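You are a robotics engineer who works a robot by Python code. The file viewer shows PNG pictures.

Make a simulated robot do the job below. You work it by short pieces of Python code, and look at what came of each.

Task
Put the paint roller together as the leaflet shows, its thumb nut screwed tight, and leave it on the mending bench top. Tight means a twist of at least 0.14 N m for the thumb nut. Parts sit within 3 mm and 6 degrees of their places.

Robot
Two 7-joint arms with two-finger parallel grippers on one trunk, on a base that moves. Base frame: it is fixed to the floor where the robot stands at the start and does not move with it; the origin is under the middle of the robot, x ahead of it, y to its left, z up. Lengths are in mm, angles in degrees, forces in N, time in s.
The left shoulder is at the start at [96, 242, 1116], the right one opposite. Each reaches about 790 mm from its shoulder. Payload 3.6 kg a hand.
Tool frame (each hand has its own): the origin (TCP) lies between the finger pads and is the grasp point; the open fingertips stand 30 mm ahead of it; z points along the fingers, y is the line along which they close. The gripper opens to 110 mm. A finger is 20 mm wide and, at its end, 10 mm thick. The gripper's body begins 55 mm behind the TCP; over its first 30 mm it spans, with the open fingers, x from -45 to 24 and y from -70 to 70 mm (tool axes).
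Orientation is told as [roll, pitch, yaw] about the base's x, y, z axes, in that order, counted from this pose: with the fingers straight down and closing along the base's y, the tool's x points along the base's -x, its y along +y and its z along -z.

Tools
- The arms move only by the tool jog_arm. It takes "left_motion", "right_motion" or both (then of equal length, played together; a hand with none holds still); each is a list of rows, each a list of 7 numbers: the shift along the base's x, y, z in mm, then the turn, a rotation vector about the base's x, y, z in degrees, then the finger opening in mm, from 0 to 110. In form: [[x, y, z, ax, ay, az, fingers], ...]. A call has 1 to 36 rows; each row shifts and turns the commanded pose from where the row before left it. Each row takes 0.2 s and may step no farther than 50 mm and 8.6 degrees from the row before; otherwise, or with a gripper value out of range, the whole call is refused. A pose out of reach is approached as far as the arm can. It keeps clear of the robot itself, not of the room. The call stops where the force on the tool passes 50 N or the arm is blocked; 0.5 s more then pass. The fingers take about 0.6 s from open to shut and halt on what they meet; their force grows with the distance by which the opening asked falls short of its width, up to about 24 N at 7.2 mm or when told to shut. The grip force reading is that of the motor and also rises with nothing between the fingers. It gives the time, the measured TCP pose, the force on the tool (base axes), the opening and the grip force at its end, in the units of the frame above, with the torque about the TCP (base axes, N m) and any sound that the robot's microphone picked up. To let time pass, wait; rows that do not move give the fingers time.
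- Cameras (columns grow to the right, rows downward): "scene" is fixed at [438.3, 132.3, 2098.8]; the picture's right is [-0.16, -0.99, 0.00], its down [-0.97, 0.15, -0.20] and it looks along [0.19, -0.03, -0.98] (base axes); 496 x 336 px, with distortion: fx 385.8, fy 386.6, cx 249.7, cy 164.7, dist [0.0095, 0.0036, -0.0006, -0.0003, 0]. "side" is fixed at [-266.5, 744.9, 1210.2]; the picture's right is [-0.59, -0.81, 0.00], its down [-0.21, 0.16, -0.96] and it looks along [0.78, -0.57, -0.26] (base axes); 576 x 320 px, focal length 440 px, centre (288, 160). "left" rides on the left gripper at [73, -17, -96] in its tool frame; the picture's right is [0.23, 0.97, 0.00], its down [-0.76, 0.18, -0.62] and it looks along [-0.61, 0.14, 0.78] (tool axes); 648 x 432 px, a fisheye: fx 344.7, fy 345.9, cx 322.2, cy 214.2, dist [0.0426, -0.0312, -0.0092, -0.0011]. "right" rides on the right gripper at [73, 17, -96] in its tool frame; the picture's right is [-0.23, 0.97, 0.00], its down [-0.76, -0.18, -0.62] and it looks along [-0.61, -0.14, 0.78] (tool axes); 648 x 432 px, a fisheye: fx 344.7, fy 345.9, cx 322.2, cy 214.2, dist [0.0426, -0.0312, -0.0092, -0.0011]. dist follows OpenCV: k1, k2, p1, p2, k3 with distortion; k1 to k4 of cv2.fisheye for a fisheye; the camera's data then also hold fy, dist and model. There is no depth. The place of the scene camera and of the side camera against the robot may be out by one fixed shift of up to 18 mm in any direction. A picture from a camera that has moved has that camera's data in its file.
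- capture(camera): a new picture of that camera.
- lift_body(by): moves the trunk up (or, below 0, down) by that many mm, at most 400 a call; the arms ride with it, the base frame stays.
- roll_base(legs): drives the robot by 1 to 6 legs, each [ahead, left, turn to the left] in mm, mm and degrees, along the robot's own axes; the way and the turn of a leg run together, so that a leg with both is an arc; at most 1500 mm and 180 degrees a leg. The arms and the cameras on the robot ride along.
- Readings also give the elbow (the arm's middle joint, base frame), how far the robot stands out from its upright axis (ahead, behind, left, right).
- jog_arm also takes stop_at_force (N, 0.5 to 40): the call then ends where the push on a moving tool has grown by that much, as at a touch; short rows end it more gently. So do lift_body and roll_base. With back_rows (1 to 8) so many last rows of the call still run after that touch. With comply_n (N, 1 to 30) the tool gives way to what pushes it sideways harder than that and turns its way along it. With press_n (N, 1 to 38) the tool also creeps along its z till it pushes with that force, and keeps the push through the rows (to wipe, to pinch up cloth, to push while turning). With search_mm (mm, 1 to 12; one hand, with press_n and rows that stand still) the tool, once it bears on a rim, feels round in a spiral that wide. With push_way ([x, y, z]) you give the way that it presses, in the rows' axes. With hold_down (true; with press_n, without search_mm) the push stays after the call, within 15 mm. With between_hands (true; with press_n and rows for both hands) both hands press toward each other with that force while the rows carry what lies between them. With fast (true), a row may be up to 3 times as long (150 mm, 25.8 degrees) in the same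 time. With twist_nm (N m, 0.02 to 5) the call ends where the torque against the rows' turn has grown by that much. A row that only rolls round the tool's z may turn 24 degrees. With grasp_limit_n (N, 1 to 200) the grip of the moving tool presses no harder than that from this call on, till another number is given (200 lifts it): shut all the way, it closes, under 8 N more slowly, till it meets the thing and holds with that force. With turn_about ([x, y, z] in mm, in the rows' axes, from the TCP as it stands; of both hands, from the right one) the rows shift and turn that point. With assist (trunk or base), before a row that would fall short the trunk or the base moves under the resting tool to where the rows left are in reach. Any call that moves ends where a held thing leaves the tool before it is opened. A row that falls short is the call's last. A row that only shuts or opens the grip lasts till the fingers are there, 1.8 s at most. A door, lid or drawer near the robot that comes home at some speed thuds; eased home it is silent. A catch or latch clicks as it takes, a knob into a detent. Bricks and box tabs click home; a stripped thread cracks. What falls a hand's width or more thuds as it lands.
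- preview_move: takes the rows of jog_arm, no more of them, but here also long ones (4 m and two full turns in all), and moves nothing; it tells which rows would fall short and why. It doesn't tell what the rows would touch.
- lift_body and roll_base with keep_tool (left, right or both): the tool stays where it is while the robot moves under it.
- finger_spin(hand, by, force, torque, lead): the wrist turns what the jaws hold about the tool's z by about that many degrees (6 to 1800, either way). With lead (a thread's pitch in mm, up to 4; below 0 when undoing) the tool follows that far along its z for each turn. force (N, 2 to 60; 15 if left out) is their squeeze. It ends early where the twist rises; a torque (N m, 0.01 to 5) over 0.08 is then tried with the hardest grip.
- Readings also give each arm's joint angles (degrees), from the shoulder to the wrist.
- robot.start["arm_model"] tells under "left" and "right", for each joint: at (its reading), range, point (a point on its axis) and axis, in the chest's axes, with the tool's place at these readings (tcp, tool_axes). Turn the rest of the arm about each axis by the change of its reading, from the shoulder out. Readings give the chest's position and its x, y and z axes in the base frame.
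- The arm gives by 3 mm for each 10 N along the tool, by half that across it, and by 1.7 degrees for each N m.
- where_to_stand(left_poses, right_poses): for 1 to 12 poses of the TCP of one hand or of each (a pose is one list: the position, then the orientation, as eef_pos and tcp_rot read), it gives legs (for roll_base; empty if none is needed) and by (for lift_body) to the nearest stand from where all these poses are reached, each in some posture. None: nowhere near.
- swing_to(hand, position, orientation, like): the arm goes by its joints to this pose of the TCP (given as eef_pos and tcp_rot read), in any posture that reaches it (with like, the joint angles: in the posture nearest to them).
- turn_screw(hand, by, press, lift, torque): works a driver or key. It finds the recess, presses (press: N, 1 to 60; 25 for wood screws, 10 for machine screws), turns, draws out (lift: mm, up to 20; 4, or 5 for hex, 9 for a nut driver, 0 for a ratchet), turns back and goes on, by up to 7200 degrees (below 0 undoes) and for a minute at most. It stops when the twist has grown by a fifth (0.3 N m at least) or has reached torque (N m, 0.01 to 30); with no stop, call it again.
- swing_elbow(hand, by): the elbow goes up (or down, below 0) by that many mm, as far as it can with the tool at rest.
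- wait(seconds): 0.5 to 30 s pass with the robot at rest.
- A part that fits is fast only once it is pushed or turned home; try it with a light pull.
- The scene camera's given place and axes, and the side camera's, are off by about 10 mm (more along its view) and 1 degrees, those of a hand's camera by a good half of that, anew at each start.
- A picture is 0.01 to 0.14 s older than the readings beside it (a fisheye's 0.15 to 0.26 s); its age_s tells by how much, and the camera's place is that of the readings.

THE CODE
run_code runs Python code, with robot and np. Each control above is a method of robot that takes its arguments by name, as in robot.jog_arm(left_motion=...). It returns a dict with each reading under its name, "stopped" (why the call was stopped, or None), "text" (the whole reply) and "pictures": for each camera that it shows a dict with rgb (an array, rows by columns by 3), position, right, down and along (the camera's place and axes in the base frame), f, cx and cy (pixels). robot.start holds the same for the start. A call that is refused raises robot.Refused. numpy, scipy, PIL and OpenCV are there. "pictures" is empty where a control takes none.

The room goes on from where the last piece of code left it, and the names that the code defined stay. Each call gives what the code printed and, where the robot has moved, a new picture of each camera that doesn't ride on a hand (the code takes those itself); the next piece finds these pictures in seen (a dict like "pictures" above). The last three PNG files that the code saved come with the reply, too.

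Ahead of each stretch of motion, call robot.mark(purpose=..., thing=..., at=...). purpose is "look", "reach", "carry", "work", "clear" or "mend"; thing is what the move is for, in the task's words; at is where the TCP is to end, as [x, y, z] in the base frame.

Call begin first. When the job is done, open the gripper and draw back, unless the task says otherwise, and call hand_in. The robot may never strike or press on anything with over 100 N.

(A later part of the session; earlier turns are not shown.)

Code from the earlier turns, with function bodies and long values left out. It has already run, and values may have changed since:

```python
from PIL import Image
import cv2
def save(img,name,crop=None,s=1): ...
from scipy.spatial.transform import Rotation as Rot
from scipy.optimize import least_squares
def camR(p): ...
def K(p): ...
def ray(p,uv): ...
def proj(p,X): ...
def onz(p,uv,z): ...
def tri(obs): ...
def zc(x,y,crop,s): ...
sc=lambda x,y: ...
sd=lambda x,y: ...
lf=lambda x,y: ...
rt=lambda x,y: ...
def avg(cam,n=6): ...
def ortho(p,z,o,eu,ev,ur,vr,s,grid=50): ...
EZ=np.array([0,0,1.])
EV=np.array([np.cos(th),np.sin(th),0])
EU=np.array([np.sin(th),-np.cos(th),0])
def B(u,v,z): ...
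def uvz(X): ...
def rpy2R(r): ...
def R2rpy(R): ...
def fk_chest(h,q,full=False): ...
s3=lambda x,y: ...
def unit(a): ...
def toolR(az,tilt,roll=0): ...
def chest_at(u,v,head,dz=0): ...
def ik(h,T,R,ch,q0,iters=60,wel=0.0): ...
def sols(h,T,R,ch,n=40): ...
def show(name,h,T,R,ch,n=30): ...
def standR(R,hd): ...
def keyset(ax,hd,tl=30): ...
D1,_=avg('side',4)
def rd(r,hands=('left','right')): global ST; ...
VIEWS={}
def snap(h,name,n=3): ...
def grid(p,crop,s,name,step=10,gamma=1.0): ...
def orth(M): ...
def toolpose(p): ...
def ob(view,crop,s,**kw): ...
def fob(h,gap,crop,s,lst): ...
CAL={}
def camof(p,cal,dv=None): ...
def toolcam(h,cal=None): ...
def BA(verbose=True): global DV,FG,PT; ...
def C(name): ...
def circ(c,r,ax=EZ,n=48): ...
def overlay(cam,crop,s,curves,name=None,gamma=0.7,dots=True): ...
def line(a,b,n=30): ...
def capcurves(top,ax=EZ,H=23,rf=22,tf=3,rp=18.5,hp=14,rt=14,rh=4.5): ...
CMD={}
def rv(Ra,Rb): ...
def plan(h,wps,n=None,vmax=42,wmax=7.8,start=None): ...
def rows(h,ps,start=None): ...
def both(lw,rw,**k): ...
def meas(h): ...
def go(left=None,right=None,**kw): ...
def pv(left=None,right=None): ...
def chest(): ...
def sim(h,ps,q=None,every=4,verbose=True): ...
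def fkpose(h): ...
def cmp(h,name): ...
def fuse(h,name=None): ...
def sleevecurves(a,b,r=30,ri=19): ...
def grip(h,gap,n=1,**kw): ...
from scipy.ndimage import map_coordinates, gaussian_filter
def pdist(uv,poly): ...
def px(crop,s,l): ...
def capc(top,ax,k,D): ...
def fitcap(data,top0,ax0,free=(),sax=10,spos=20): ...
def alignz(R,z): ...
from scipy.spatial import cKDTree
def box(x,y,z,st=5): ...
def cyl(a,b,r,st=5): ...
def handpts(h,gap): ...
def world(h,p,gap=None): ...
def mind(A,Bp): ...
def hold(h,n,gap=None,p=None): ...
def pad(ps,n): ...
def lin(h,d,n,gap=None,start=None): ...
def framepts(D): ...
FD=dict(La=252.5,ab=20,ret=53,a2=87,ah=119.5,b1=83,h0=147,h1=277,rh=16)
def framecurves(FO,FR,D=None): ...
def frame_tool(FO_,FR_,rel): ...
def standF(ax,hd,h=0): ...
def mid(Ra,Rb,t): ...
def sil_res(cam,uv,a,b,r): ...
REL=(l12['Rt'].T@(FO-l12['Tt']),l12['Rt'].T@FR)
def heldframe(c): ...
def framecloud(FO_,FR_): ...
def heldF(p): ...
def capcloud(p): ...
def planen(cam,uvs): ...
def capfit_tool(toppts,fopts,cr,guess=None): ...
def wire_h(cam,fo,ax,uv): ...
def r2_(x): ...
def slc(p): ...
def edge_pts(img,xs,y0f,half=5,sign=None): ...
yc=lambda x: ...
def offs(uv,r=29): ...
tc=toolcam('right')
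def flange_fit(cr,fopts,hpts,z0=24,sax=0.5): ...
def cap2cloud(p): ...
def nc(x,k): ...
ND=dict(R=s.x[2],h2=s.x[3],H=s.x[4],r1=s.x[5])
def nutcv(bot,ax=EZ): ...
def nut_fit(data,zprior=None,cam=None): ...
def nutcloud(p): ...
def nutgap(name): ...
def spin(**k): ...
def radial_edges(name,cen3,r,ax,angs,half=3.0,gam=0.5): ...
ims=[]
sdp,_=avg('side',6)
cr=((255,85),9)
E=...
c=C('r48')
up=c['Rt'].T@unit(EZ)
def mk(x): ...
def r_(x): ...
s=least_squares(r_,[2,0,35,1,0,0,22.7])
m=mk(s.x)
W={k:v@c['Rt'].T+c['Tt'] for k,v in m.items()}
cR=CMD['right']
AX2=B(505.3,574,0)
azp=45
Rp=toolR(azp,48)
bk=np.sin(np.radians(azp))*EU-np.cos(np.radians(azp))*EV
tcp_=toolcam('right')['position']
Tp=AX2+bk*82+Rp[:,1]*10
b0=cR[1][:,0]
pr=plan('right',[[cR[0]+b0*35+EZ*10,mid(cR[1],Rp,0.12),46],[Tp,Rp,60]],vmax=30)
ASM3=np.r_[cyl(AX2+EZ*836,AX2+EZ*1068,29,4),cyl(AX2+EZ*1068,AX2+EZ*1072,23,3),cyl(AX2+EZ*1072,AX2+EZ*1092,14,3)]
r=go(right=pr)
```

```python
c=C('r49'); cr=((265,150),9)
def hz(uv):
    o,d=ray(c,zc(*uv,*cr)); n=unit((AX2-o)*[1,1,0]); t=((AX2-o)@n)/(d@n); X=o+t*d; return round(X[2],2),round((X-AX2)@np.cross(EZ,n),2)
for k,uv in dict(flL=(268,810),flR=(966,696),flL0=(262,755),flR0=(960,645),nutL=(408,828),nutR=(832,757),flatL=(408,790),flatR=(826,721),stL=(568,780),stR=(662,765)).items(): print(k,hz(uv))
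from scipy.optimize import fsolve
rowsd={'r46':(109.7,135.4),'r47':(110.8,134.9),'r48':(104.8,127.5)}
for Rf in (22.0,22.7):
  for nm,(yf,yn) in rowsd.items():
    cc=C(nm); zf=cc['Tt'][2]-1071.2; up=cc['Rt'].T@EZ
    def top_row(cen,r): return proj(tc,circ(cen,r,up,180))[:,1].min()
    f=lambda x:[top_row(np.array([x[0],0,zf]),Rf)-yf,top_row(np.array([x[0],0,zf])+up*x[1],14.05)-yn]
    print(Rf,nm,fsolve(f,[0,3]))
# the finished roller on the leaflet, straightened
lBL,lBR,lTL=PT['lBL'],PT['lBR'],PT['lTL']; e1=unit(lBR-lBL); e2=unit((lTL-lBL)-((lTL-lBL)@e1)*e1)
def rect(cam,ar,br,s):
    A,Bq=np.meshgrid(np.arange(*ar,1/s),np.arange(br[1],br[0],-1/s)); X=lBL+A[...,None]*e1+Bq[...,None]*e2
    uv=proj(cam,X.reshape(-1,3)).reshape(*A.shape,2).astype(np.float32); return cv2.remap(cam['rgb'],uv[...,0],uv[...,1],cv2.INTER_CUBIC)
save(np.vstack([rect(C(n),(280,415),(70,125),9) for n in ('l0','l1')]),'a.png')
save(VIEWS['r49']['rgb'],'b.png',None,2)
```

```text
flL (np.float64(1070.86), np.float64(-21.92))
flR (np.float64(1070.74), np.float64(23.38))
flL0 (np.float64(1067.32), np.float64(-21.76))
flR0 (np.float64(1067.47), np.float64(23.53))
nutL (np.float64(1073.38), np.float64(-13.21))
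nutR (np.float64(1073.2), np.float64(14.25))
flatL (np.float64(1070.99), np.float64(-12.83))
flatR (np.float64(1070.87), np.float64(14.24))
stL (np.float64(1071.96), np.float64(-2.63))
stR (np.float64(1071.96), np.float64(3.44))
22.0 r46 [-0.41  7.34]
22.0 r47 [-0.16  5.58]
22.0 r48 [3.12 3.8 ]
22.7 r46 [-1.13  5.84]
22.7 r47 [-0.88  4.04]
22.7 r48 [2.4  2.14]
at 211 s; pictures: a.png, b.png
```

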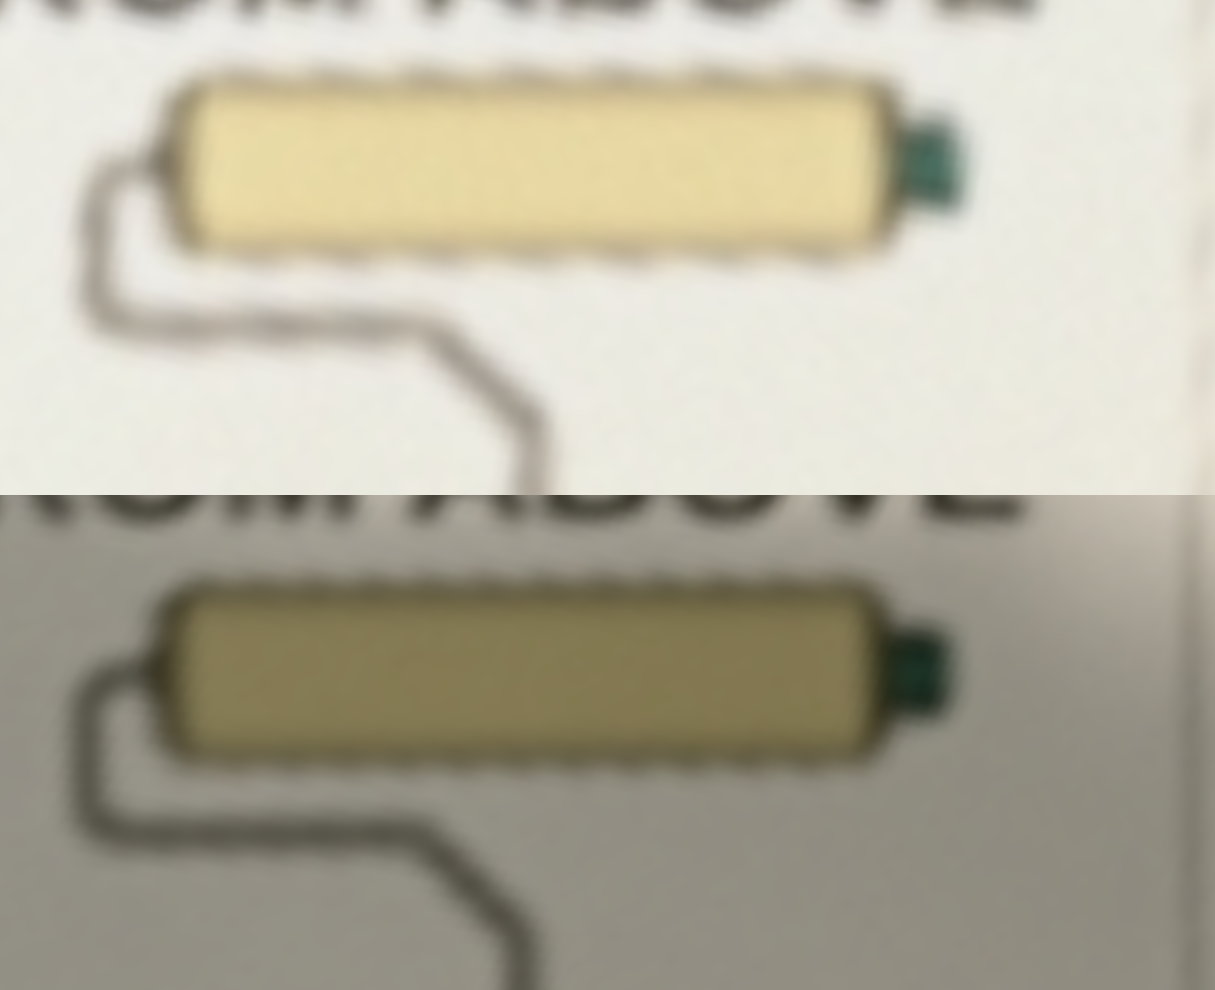

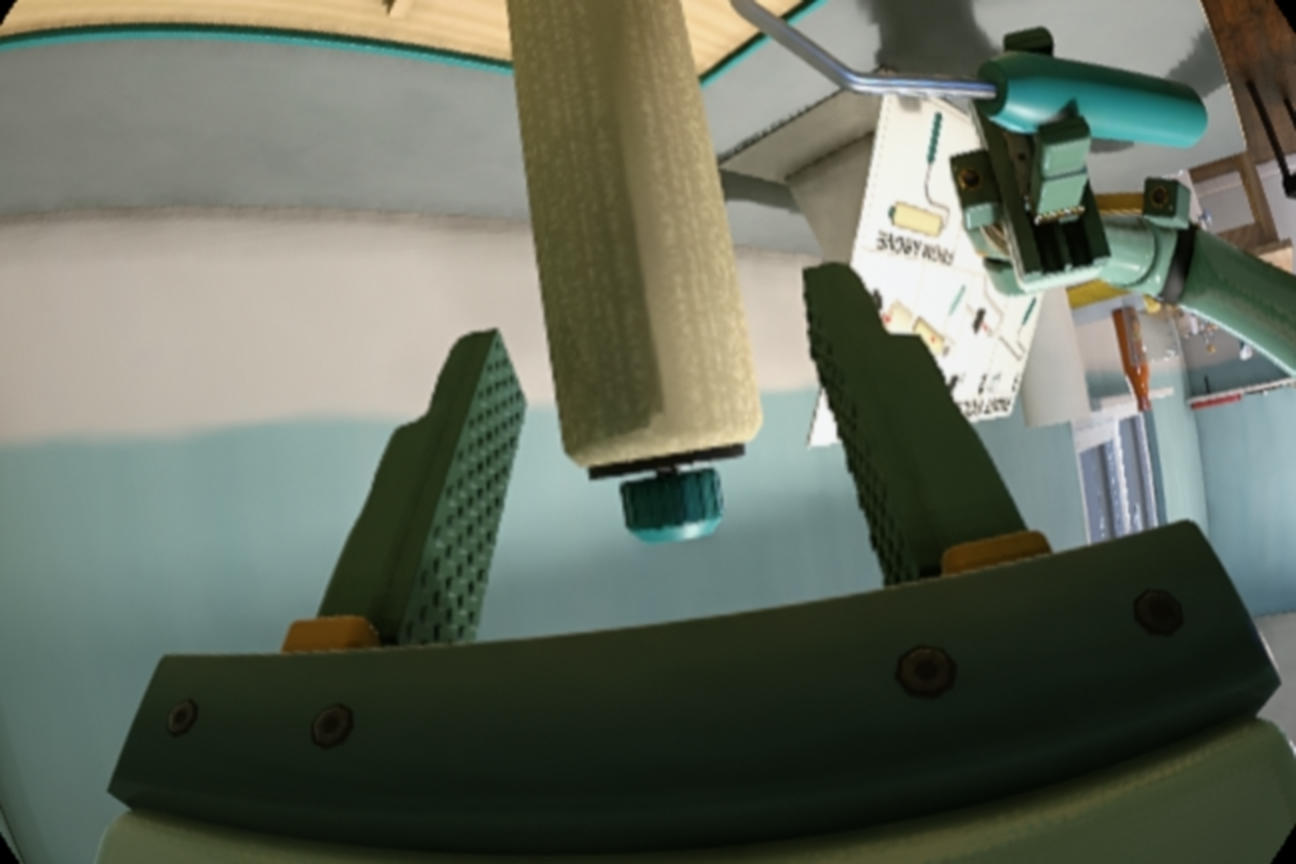

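```python
ZB=803.7
print('front edge',[uvz(onz(C('l0'),zc(*q,(0,0),2),ZB)).round(1) for q in [(430,127),(560,85),(700,45),(860,5)]],[uvz(onz(C('scene'),zc(*q,(0,0),3),ZB)).round(1) for q in [(880,710),(930,668),(590,955)]])
def rollerlocal(st=5):
    w=framepts(FD)
    return np.concatenate([cyl(a,b,4,st) for a,b in zip(w,w[1:])]+[cyl([120,142,0],[120,275,0],16,st),cyl([4,0,0],[235,0,0],29,st),cyl([238,0,0],[258.5,0,0],14,st)])
RL_=rollerlocal()
leaf=np.array([PT['lBL']+(PT['lBR']-PT['lBL'])*a+(PT['lTR']-PT['lBR'])*b for a in np.linspace(0,1,110) for b in np.linspace(0,1,80)])
leaf=np.r_[leaf,np.array([B(u,v,ZB+2) for u in np.linspace(-224,200,100) for v in np.linspace(632,800,40)])]
tray=np.array([B(309.3+(v-388)*0.0165+du,v,z) for v in np.linspace(384,743,90) for du in np.arange(0,300,6) for z in ((805,809,813.5) if du<8 else (806.5,))])
KL,KT=cKDTree(leaf),cKDTree(tray)
def lying(u,v,yaw,h=0):
    Rz=Rot.from_euler('z',yaw,degrees=True).as_matrix(); a=Rz@EU; b=Rz@(-EV); p=np.radians(2.8); b=b*np.cos(p)-EZ*np.sin(p)
    return B(u,v,ZB+29+h),np.c_[a,b,np.cross(a,b)]
best=[]
for yaw in (-85,-90,-95,-100,-105):
    for u in range(255,290,3):
        for v in range(630,670,4):
            O,F=lying(u,v,yaw); X=RL_[::3]@F.T+O
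            cl_=(KL.query(X)[0].min(),KT.query(X*[1,1,0]+EZ*809)[0].min(),uvz(X)[:,1].min()-381)
            best.append((min(cl_[0],cl_[1],cl_[2]+5),yaw,u,v,np.round(cl_)))
for yaw in (-85,-90,-95,-100,-105): print(max([b for b in best if b[1]==yaw],key=lambda b:b[0]))
```

```text
front edge [array([258.3, 384.3, 803.7]), array([173.5, 388. , 803.7]), array([ 88.4, 389.3, 803.7]), array([ -9.3, 386.9, 803.7])] [array([220.8, 383.9, 803.7]), array([292.8, 383.3, 803.7]), array([-178.5,  386.4,  803.7])]
(np.float64(3.341614436906307), -85, 258, 666, array([ 6.,  3., 26.]))
(np.float64(12.834960983340952), -90, 267, 662, array([13., 14., 22.]))
(np.float64(14.910505829308413), -95, 270, 650, array([15., 15., 10.]))
(np.float64(13.879197457934112), -100, 270, 650, array([14., 16., 12.]))
(np.float64(13.960806903209942), -105, 273, 650, array([15., 14., 16.]))
at 211 s; pictures: none, as the robot has not moved
```

```python
fuse('left','l49'); cL=CMD['left']; fuse('right','r49')
# frame pose in the left hand, from where the axle stands now
l49=C('l49'); foot=B(505.2,575.0,832.6); ax=unit(B(505.3,574.0,1071)-foot)
bdir=(l49['Tt']+l49['Rt']@[0,0,18.5])-foot; bdir=unit(bdir-(bdir@ax)*ax)
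Fn=np.c_[ax,bdir,np.cross(ax,bdir)]
RELn=(l49['Rt'].T@(foot-l49['Tt']),l49['Rt'].T@Fn); print(REL[0],RELn[0],rv(REL[1],RELn[1]))
REL=RELn
Of,Ff=lying(270.5,657,-97,14); Tl,Rl=frame_tool(Of,Ff,REL); print(uvz(Tl),R2rpy(Rl))
def rcloud(p): O,F=heldF(p); return RL_[::2]@F.T+O
lw=[[cL[0]+EZ*28-EU*12,cL[1],0],[B(215,492,968),mid(cL[1],Rl,0.45),0],[Tl+EZ*55+EU*8-EV*8,mid(cL[1],Rl,0.93),0],[Tl,Rl,0]]
pl=plan('left',lw,vmax=30,wmax=6)
RHc=world('right',CMD['right'])
print(len(pl)); print('low',[round(rcloud(p)[:,2].min()-ZB) for p in pl]); print('tray',[round(KT.query(rcloud(p))[0].min()) for p in pl])
print('leaflet',[round(KL.query(np.r_[rcloud(p),world('left',p,31)])[0].min()) for p in pl]); print('right',[round(mind(rcloud(p),RHc)) for p in pl]); print('vmin',[round(uvz(np.r_[rcloud(p),world('left',p,31)])[:,1].min()) for p in pl])
pv(pl); q,e,m,t=sim('left',pl,every=2)
```

```text
[-147.12  121.38  109.49] [-147.21  117.57  112.93] [0.06 0.61 0.27]
[ 72.61 561.92 853.27] [  0.14 -35.39 -66.95]
19
low [12, 32, 37, 41, 46, 52, 58, 64, 71, 76, 81, 83, 81, 77, 71, 63, 41, 21, 14]
tray [10, 29, 34, 38, 43, 49, 55, 61, 66, 67, 72, 73, 71, 69, 67, 62, 45, 30, 26]
leaflet [57, 67, 70, 73, 77, 83, 91, 99, 109, 112, 110, 88, 66, 47, 32, 23, 18, 15, 15]
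right [30, 37, 33, 30, 30, 36, 49, 65, 84, 106, 130, 156, 182, 208, 232, 253, 275, 292, 297]
vmin [417, 417, 419, 421, 424, 428, 432, 437, 424, 410, 401, 397, 395, 396, 396, 397, 398, 399, 399]
every row is in reach
    1 [ 35  58 -42 128 147 -38  22] [-125  517  962] err 0.0 dq 3
    3 [ 34  64 -37 130 146 -45  22] [-147  514  986] err 0.0 dq 4
    5 [ 30  71 -31 133 146 -52  17] [-171  507 1018] err 0.0 dq 4
    7 [ 24  81 -24 135 148 -54   7] [-195  497 1064] err 0.0 dq 6
    9 [ 16  99 -22 138 158 -48 -18] [-205  486 1159] err 0.0 dq 16
    11 [ 29 109 -38 137 161 -49 -35] [-211  460 1205] err 0.0 dq 8
    13 [ 38 112 -50 135 154 -50 -46] [-219  437 1215] err 0.0 dq 6
    15 [ 43 113 -58 134 143 -44 -54] [-225  427 1212] err 0.0 dq 7
    17 [ 41 108 -65 132 130 -35 -58] [-225  441 1190] err 0.0 dq 6
    18 [ 41 108 -65 132 127 -34 -58] [-225  444 1186] err 0.001 dq 2
at 211 s; pictures: scene, side
```

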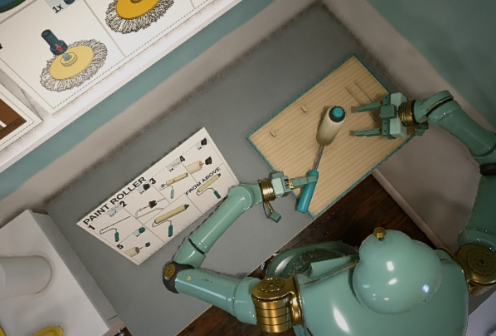

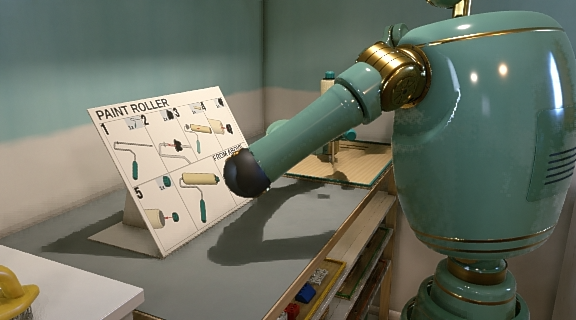

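```python
print(len(pl), uvz(Tl), CMD['left'][2], uvz(CMD['left'][0]))
print(np.round(np.array(pl),1))
robot.mark(purpose='carry',thing='paint roller',at=[float(x) for x in (Tl-EZ*14)])
r=go(left=pl)
print(r['stopped'])
print(r['text'])
snap('left','l50')
```

```text
19 [ 72.61 561.92 853.27] 0.0 [339.82 490.99 950.86]
Traceback (most recent call last):
  File "code81", line 2, in <module>
    print(np.round(np.array(pl),1))
                   ~~~~~~~~^^^^
ValueError: setting an array element with a sequence. The requested array has an inhomogeneous shape after 2 dimensions. The detected shape was (19, 3) + inhomogeneous part.
at 211 s; pictures: none, as the robot has not moved
```

```python
import inspect
for T,R,g in pl: print(np.round(uvz(T),1), g)
print(pv(left=pl))
```

```text
[337.4 491.  958.2] 0.0
[329.9 491.  977.6] 0.0
[315.6 491.  978.6] 0.0
[300.  491.1 977.8] 0.0
[283.4 491.2 976.5] 0.0
[266.2 491.3 974.8] 0.0
[248.5 491.5 972.7] 0.0
[230.6 491.8 970.3] 0.0
[212.7 492.1 967.6] 0.0
[192.9 495.5 964.1] 0.0
[170.8 502.9 959.1] 0.0
[148.  513.1 952.6] 0.0
[126.  524.5 944.4] 0.0
[106.5 536.  934.5] 0.0
[ 90.9 546.2 922.6] 0.0
[ 80.9 553.7 908.9] 0.0
[ 75.2 558.7 882.6] 0.0
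[ 73.  561.2 860.6] 0.0
[ 72.6 561.9 853.3] 0.0
every row is in reach
None
at 211 s; pictures: scene, side
```

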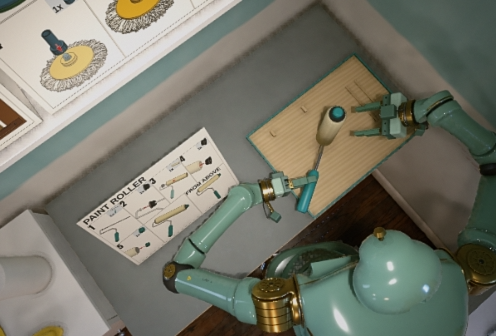

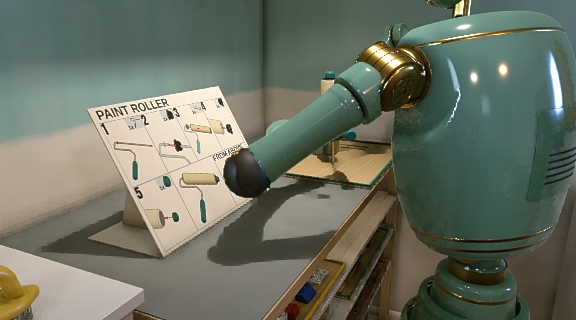

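```python
robot.mark(purpose='carry',thing='paint roller',at=[float(x) for x in (Tl-EZ*14)])
r=go(left=pl)
print(r['stopped'])
print(r['text'])
snap('left','l50')
```

```text
t 215.3 stopped None
  left uvz [ 70.36 564.01 853.  ] rot [0.7, -35.6, -67.6] F [-1.08 -0.88 -0.9 ] M [ 0.18 -0.11 -0.06] gap 31.4 grip 24.2
     q [38.1, 108.3, -64.0, 131.5, 129.9, -32.6, -61.9] elbow [-223.  442. 1191.]
  TEXT ["left joints allow a turn about the tool's z of: [120.0, -270.0]"]
   left rows 19 err [-2.25  2.09 -0.27] [ 0.42 -0.26 -0.33]
None
time: 215.3
left_eef_pos: [524.2, 219.7, 853.0]
left_tcp_rot: [0.7, -35.6, -67.6]
left_contact_force: [-1.3, 0.5, -0.9]
left_torque: [-0.01, -0.21, -0.06]
left_finger_gap: 31.4
left_gripper_force: 24.2
left_joint angles: [38.1, 108.3, -64.0, 131.5, 129.9, -32.6, -61.9]
left_elbow: [273.0, 413.2, 1190.7]
right_eef_pos: [718.4, -227.9, 1064.1]
right_tcp_rot: [0.0, -48.1, 74.8]
right_contact_force: [-0.2, -0.5, -0.7]
right_torque: [0.0, 0.0, 0.0]
right_finger_gap: 59.9
right_gripper_force: 0.1
right_joint angles: [79.9, 41.5, -46.4, 109.9, 120.1, -89.1, 13.0]
right_elbow: [530.5, -566.3, 1042.9]
left joints allow a turn about the tool's z of: [120.0, -270.0]
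trunk travel left (down, up): [-235.0, 528.0]
robot x, y, heading: [200.8, -132.0, -0.0]
stands out: [566.0, 279.0, 614.0, 510.0]
chest position: [275.8, -131.5, 1122.9]
chest axes: [[0.9774, -0.0015, -0.2112], [0.0015, 1.0, -0.0002], [0.2112, -0.0001, 0.9774]]
at 215 s; pictures: scene, side
```

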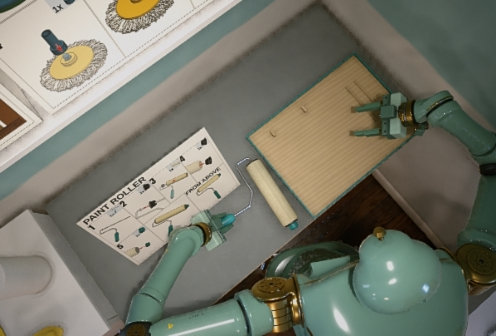

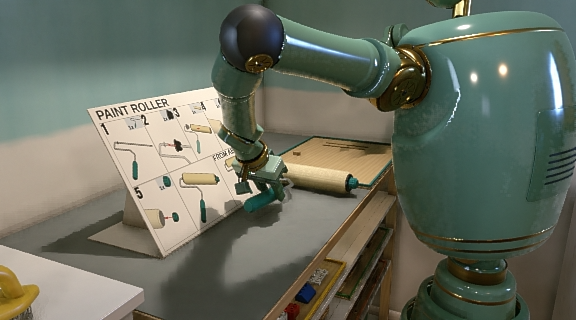

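```python
c=C('l50')
print(uvz(c['Tt']),uvz(meas('left')[0]),uvz(fkpose('left')[0]))
FO,FR=heldframe(c)
print(uvz(FO),[uvz(FR[:,i]*1000) for i in range(3)],FD)
cl=rcloud((c['Tt'],c['Rt'])); U=np.array([uvz(x) for x in cl]); print(U.min(0),U.max(0))
print('lowest',U[U[:,2].argmin()])
hd=U[U[:,0]<130]; print('handle lowest',hd[hd[:,2].argmin()])
overlay(c,(0,0,648,432),2,framecurves(FO,FR)+[cl[::6]],'a.png')
grid(seen['side'],(200,130,400,250),5,'b.png',20,0.8)
grid(seen['scene'],(180,130,340,270),6,'c.png',20,0.8)
```

```text
[ 71.84 563.2  852.78] [ 70.36 564.01 853.  ] [ 70.81 562.54 852.99]
[270.29 657.23 847.94] [array([-127.32, -991.83,   -8.36]), array([-990.42,  127.58,  -52.81]), array([  53.44,    1.55, -998.57])] {'La': 253, 'ab': 20, 'ret': 53, 'a2': 87, 'ah': 120, 'b1': 83, 'h0': 142, 'h1': 275, 'rh': 15.5}
[-19.48 399.1  816.72] [298.2  685.67 876.9 ]
lowest [-11.53 571.96 816.72]
handle lowest [-11.53 571.96 816.72]
at 215 s; pictures: a.png, b.png, c.png
```

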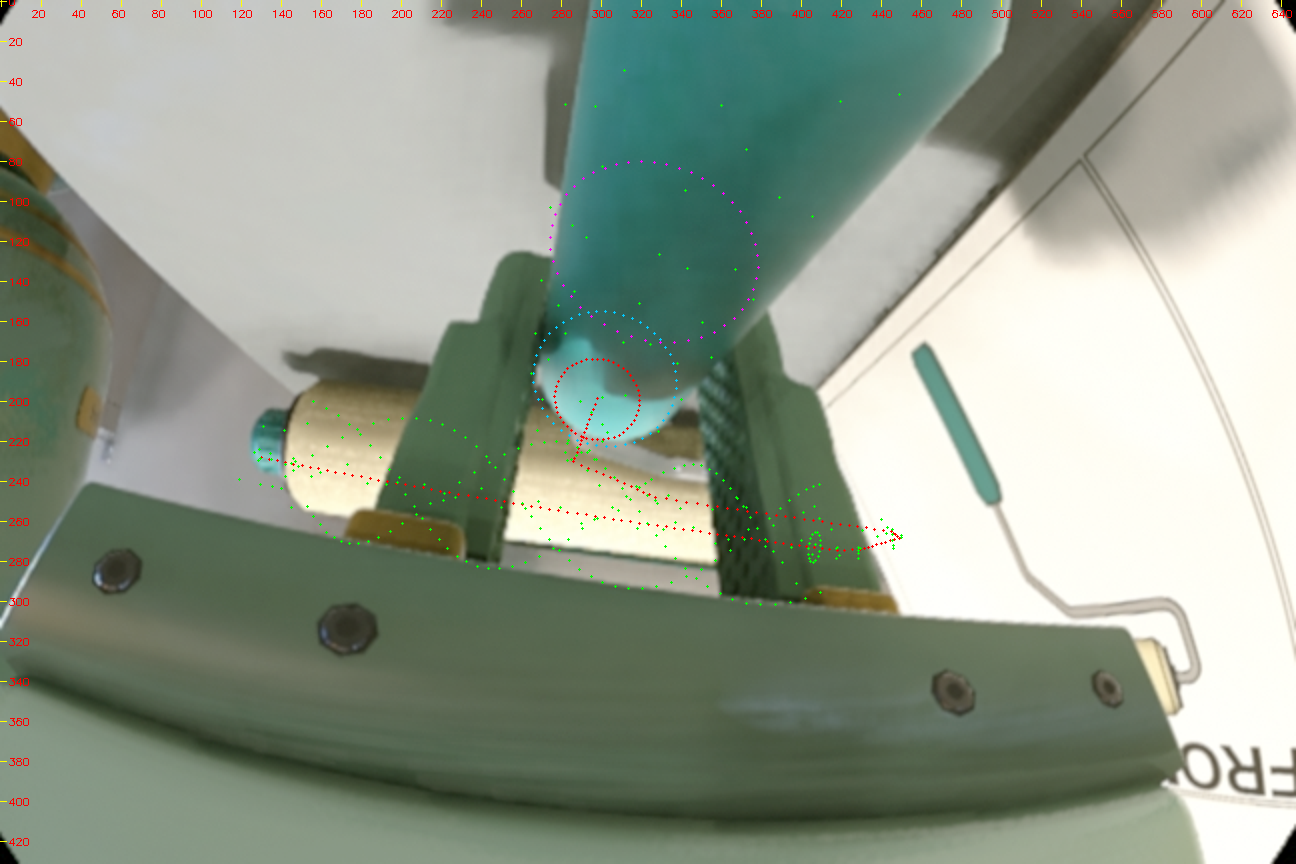

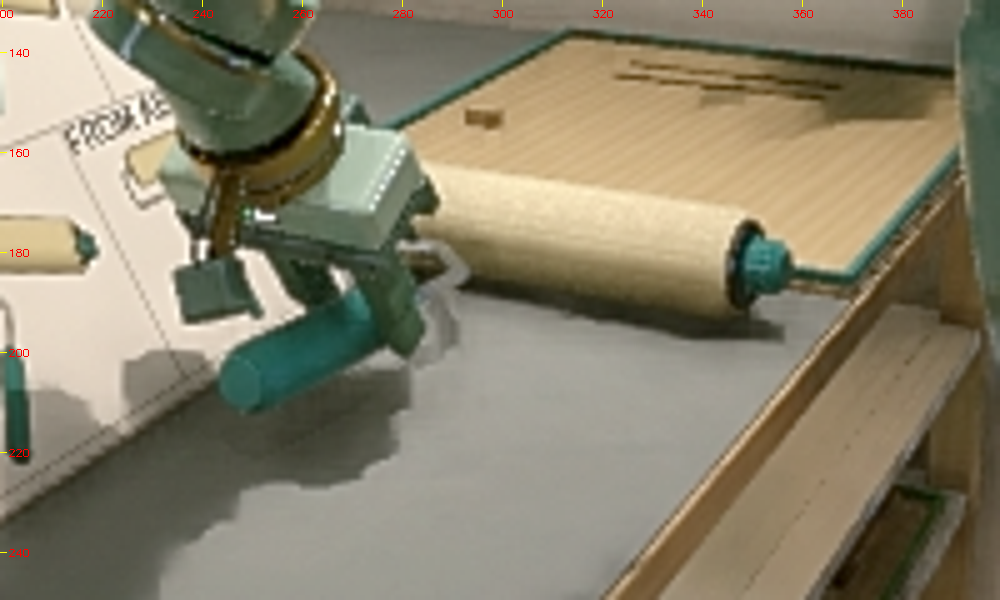

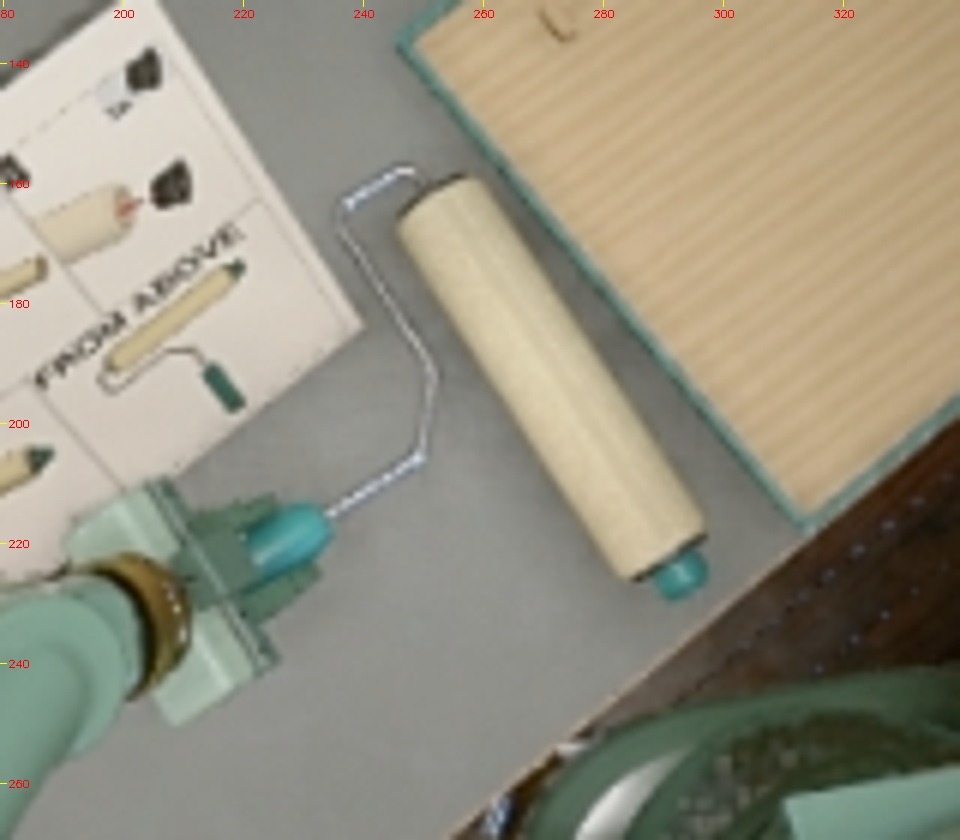

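```python
print(REL[0],np.round(REL[1],3))
def pivot(c,th,ph=0):
    R=c['Rt']; T=c['Tt']
    Q=Rot.from_rotvec(R[:,1]*np.radians(th)).as_matrix()
    O,F=heldframe(c); O=T+Q@(O-T); F=Q@F
    H=O+F@[FD['ah'],200,0]
    Q2=Rot.from_rotvec(F[:,1]*np.radians(ph)).as_matrix()
    return H+Q2@(O-H),Q2@F
for th in (-6,-4,4,6):
    O,F=pivot(c,th); print(th,uvz(O),uvz(O+F@[230,0,0]),uvz(O+F@[120,275,0]))
print(RL_.min(0),RL_.max(0))
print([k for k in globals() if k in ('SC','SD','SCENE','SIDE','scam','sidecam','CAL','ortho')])
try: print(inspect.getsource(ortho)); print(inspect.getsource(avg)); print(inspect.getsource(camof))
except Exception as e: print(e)
```

```text
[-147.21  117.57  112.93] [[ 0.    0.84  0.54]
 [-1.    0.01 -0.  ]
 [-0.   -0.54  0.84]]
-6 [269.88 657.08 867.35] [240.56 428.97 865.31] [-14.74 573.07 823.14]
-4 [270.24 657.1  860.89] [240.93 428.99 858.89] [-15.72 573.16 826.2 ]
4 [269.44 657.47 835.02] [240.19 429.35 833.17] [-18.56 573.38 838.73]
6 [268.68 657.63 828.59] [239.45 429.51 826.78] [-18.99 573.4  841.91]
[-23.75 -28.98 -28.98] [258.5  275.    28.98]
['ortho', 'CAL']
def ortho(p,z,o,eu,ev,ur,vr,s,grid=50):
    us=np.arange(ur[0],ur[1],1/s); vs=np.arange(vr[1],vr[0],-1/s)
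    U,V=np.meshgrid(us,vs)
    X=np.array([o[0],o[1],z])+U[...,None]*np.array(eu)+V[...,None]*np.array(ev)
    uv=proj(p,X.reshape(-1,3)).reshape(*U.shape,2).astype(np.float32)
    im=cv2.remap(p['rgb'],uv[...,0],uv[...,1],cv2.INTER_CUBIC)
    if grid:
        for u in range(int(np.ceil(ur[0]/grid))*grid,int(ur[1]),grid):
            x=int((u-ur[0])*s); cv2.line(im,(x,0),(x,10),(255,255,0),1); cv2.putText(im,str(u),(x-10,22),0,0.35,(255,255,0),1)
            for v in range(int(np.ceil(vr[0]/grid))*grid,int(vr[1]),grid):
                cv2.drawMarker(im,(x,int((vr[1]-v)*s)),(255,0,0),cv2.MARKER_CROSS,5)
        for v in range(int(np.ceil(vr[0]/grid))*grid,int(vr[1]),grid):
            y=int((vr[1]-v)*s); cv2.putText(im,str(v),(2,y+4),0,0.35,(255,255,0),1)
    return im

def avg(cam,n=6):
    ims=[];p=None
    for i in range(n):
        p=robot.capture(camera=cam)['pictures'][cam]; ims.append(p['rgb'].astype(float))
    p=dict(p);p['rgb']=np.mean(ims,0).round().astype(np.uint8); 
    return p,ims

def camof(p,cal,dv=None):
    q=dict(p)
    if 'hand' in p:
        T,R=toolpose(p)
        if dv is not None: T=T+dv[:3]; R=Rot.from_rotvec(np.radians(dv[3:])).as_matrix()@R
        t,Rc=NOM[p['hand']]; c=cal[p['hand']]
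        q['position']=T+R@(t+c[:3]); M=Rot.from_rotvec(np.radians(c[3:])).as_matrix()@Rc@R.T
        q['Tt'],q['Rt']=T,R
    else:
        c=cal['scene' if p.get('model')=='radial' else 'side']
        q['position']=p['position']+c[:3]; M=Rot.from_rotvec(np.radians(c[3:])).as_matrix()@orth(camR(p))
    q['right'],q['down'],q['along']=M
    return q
at 215 s; pictures: none, as the robot has not moved
```

```python
def rollcurves(O,F):
    o=framecurves(O,F)
    return [o[0],np.concatenate([circ(O+F@[a,0,0],29,F[:,0],40) for a in (4,232)]),np.concatenate(o[2:]),circ(O+F@[258,0,0],12,F[:,0],20)]
O,F=pivot(c,4.3)
overlay(c,(100,80,480,320),3,rollcurves(O,F),'a.png')
ps,_=avg('side'); pc,_=avg('scene')
overlay(camof(ps,CAL),(200,130,400,250),5,rollcurves(O,F),'b.png')
overlay(camof(pc,CAL),(180,130,340,270),6,rollcurves(O,F),'c.png')
print(uvz(O),uvz(O+F@[230,0,0]),uvz(O+F@[120,275,0]))
```

```text
[269.34 657.5  834.05] [240.09 429.37 832.21] [-18.63 573.38 839.2 ]
at 215 s; pictures: a.png, b.png, c.png
```

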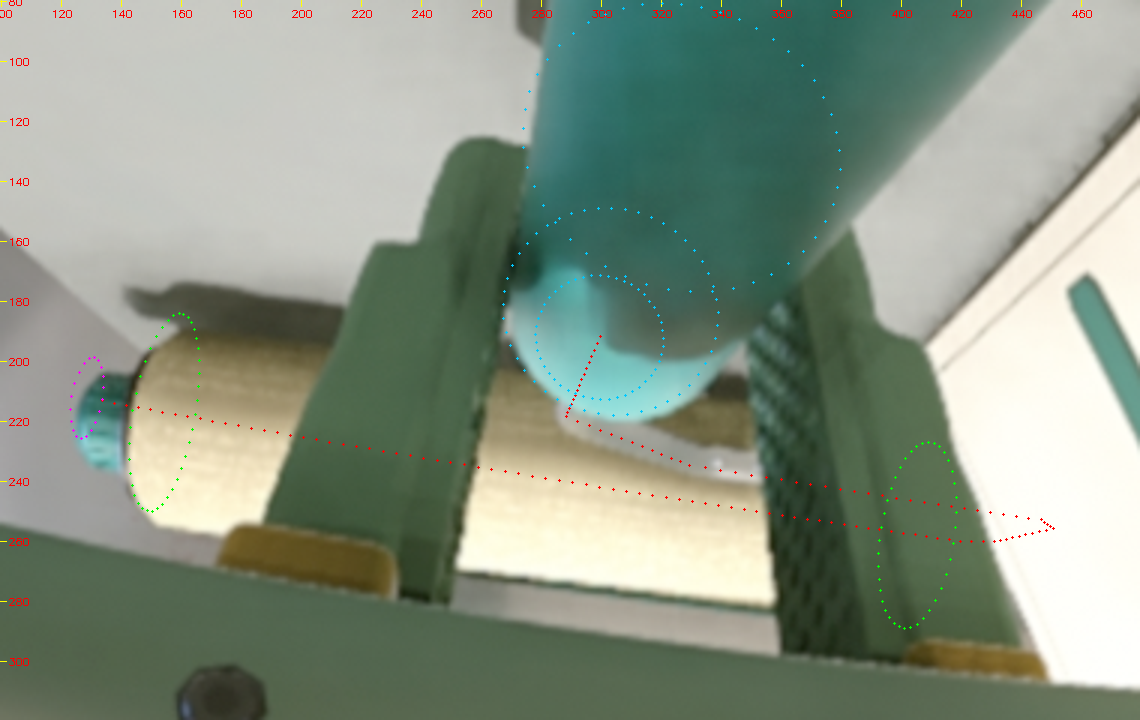

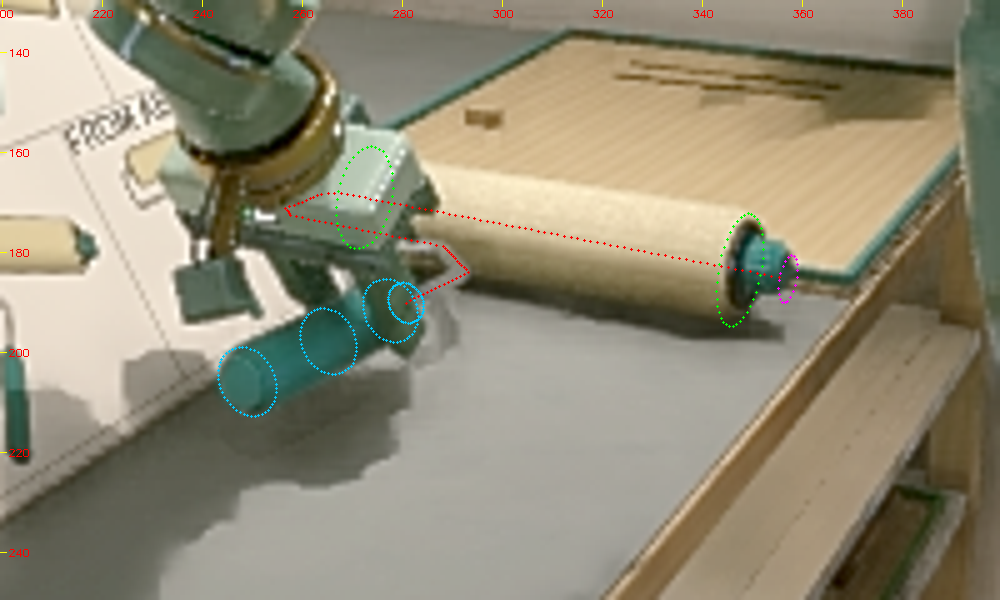

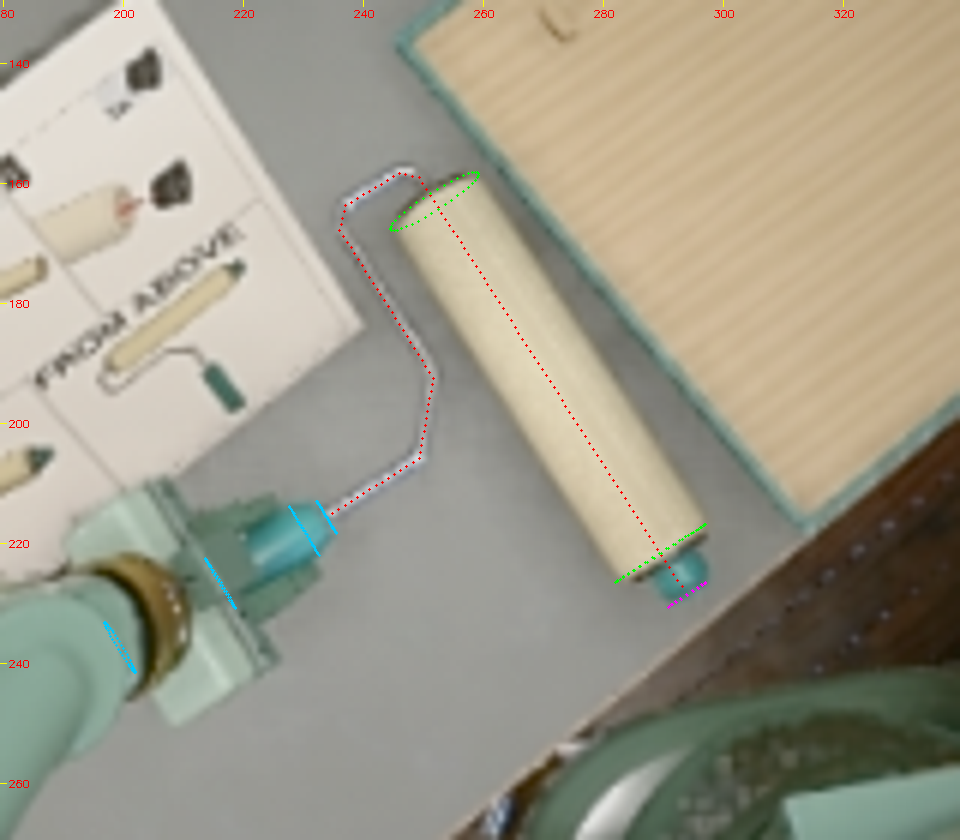

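```python
T,R=fuse('left','l50'); print(uvz(T))
robot.mark(purpose='carry',thing='paint roller',at=[float(x) for x in (T-EZ*14.5)])
r=go(left=lin('left',-EZ*14.5,6),stop_at_force=5)
snap('left','l51'); c=C('l51'); print(uvz(c['Tt']),uvz(fkpose('left')[0]))
O,F=pivot(c,0.5)
overlay(c,(100,20,480,320),3,rollcurves(O,F),'a.png')
ps,_=avg('side')
overlay(camof(ps,CAL),(200,130,400,250),5,rollcurves(O,F),'b.png')
print(uvz(O),uvz(O+F@[230,0,0]),uvz(O+F@[120,275,0]))
```

```text
[ 71.5  562.98 852.85]
t 216.9 stopped None
  left uvz [ 72.03 561.89 838.5 ] rot [-0.1, -35.5, -66.8] F [ 0.48 -0.16 -0.9 ] M [-0.06 -0.2  -0.05] gap 31.4 grip 23.9
     q [36.4, 106.1, -64.0, 130.3, 127.1, -31.6, -60.5] elbow [-223.  451. 1179.]
  TEXT ["left joints allow a turn about the tool's z of: [120.0, -270.0]"]
   left rows 6 err [ 0.53 -1.08  0.15] [-0.66  0.2   0.32]
[ 73.   561.64 838.71] [ 72.14 562.63 838.9 ]
[270.82 656.74 830.47] [242.84 428.45 831.26] [-16.5  571.03 819.33]
at 217 s; pictures: scene, side, a.png, b.png
```

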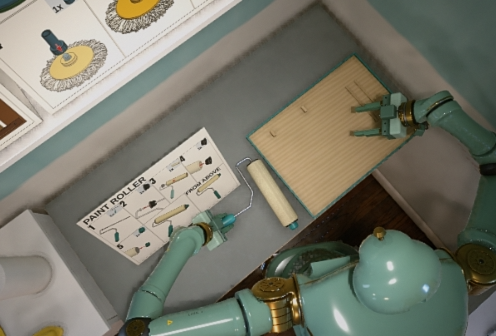

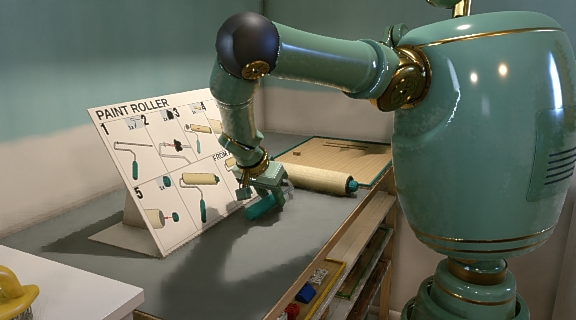

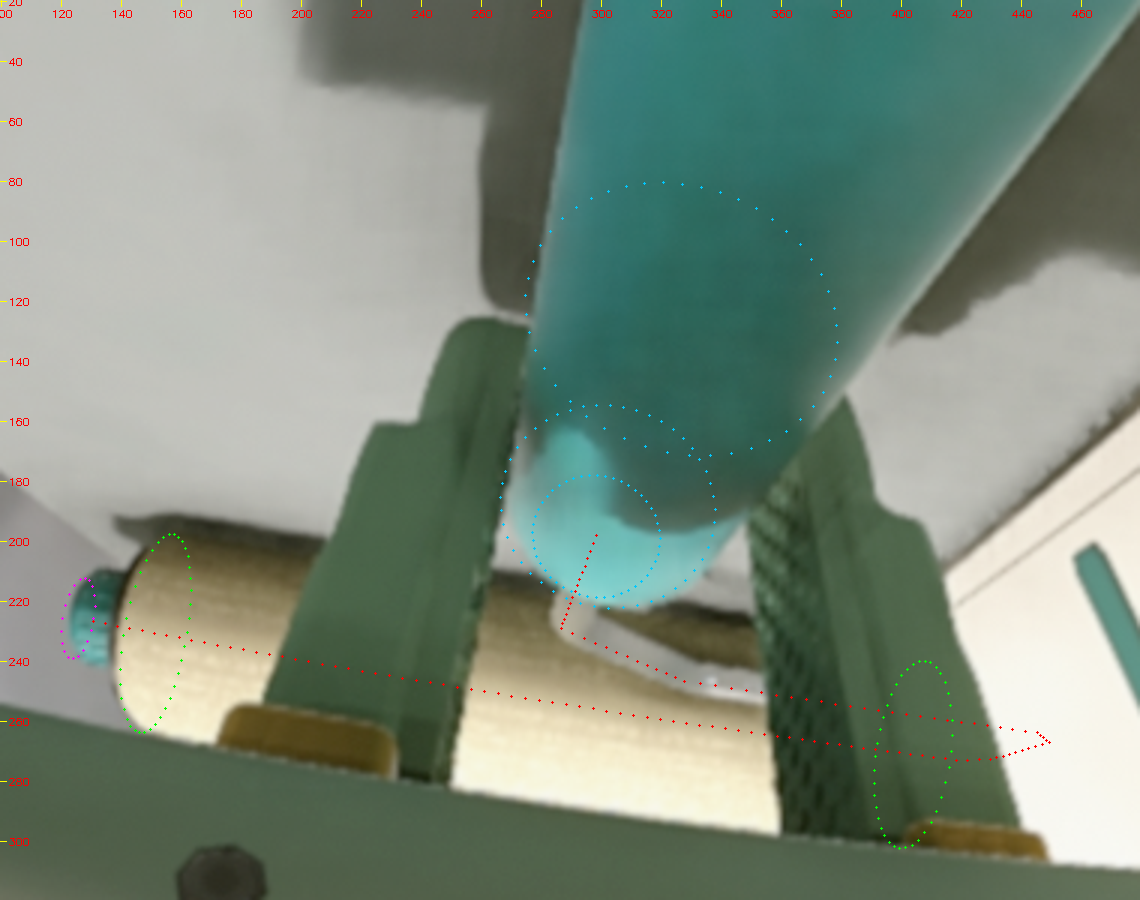

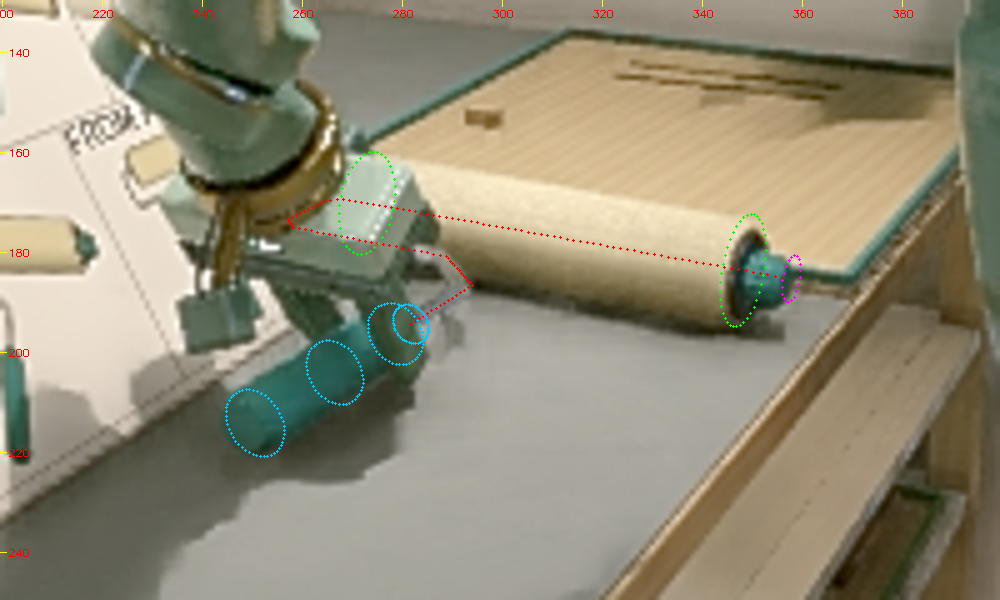

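```python
T,R=meas('left'); st=[T-EZ*1.5,R,56]
Tc=T+B(-10,-50,170)
pc_=plan('left',[(T+B(-2,-2,55),R,56),(Tc,R,56)],vmax=36,start=st)
O,F=pivot(c,0.5); cl=RL_@F.T+O
for p in [st]+pc_:
    w=world('left',p); print(uvz(p[0]), round(KL.query(w)[0].min(),1), round(mind(cl,w),1), round(w[:,2].min()-ZB,1))
sim('left',pc_)
print(pv(left=pc_))
```

```text
[ 72.03 561.89 837.  ] 27.0 10.3 3.0
[ 71.85 561.86 843.62] 30.3 10.4 9.6
[ 71.24 561.4  863.3 ] 40.5 12.6 29.3
[ 69.95 559.78 895.18] 57.7 33.8 61.2
[ 68.34 554.27 926.08] 77.9 59.6 92.1
[ 66.38 543.02 956.29] 102.7 87.2 122.3
[ 64.1  527.16 985.68] 131.1 116.0 151.7
[  62.57  515.89 1002.86] 149.4 133.4 168.9
[  62.03  511.89 1008.5 ] 155.7 139.3 174.5
    3 [ 45 119 -59 137 142 -43 -59] [-225  404 1233] err 0.0 dq 6
    7 [ 63 131 -57 144 157 -60 -50] [-234  322 1249] err 0.009 dq 4
left hand would fall short: row 8 (row 8: joint 4 at its end (1 is at the shoulder); short by 5.0 mm and 0.0 degrees; the last pose is in reach with the trunk moved by -50.0 mm; with assist the robot looks for a place from which the rows are in reach)
None
at 217 s; pictures: scene, side
```

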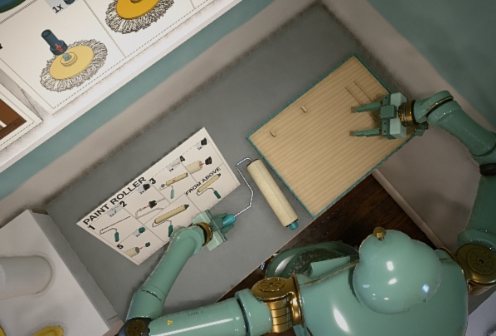

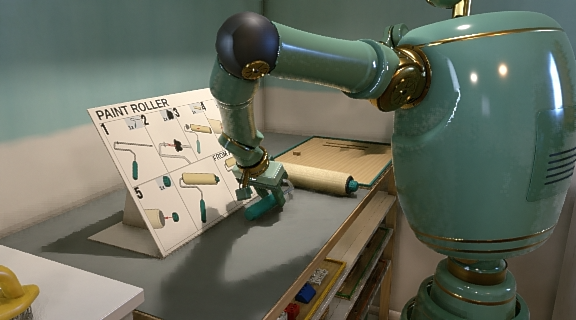

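```python
T,R=CMD['left'][0].copy(),CMD['left'][1].copy()
Tc=T+B(0,-15,140)
pc_=plan('left',[(T+B(0,-1,55),R,56),(Tc,R,56)],vmax=36,start=[T,R,56])
pv(left=pc_)
robot.mark(purpose='clear',thing='paint roller',at=[float(x) for x in Tc])
r=grip('left',56)
print(r['text'].split('\n')[-3:])
if abs(r['left_finger_gap']-56)<4 and not r['stopped']:
    r=go(left=pc_)
snap('left','l52'); snap('right','r52')
save(VIEWS['l52']['rgb'],'a.png',s=2)
ps,_=avg('side'); pc,_=avg('scene')
grid(ps,(200,130,400,250),5,'b.png',20,0.8)
grid(pc,(180,130,340,270),6,'c.png',20,0.8)
```

```text
every row is in reach
t 217.6 stopped None
  left uvz [ 71.63 562.81 839.  ] rot [0.1, -35.3, -66.8] F [-0.24 -0.21  0.5 ] M [ 0.01 -0.03  0.02] gap 56.5 grip 0.0
     q [36.2, 106.2, -63.9, 130.4, 126.7, -31.5, -60.3] elbow [-222.  452. 1181.]
  TEXT ["left joints allow a turn about the tool's z of: [120.0, -270.0]"]
   left rows 1 err [ 0.13 -0.17  0.65] [-0.47  0.38  0.44]
['stands out: [567.0, 279.0, 616.0, 510.0]', 'chest position: [275.9, -131.5, 1122.9]', 'chest axes: [[0.9774, -0.0015, -0.2113], [0.0015, 1.0, -0.0002], [0.2113, -0.0002, 0.9774]]']
t 219.4 stopped None
  left uvz [ 72.05 546.66 978.8 ] rot [0.1, -35.3, -66.9] F [ 0.02 -0.36  0.  ] M [0.   0.   0.01] gap 56.5 grip 0.1
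     q [48.3, 125.6, -51.7, 139.4, 152.7, -50.1, -55.9] elbow [-220.  373. 1259.]
  TEXT ["left joints allow a turn about the tool's z of: [150.0, -240.0]"]
   left rows 6 err [ 0.55 -1.32  0.45] [-0.47  0.38  0.34]
at 219 s; pictures: scene, side, a.png, b.png, c.png
```

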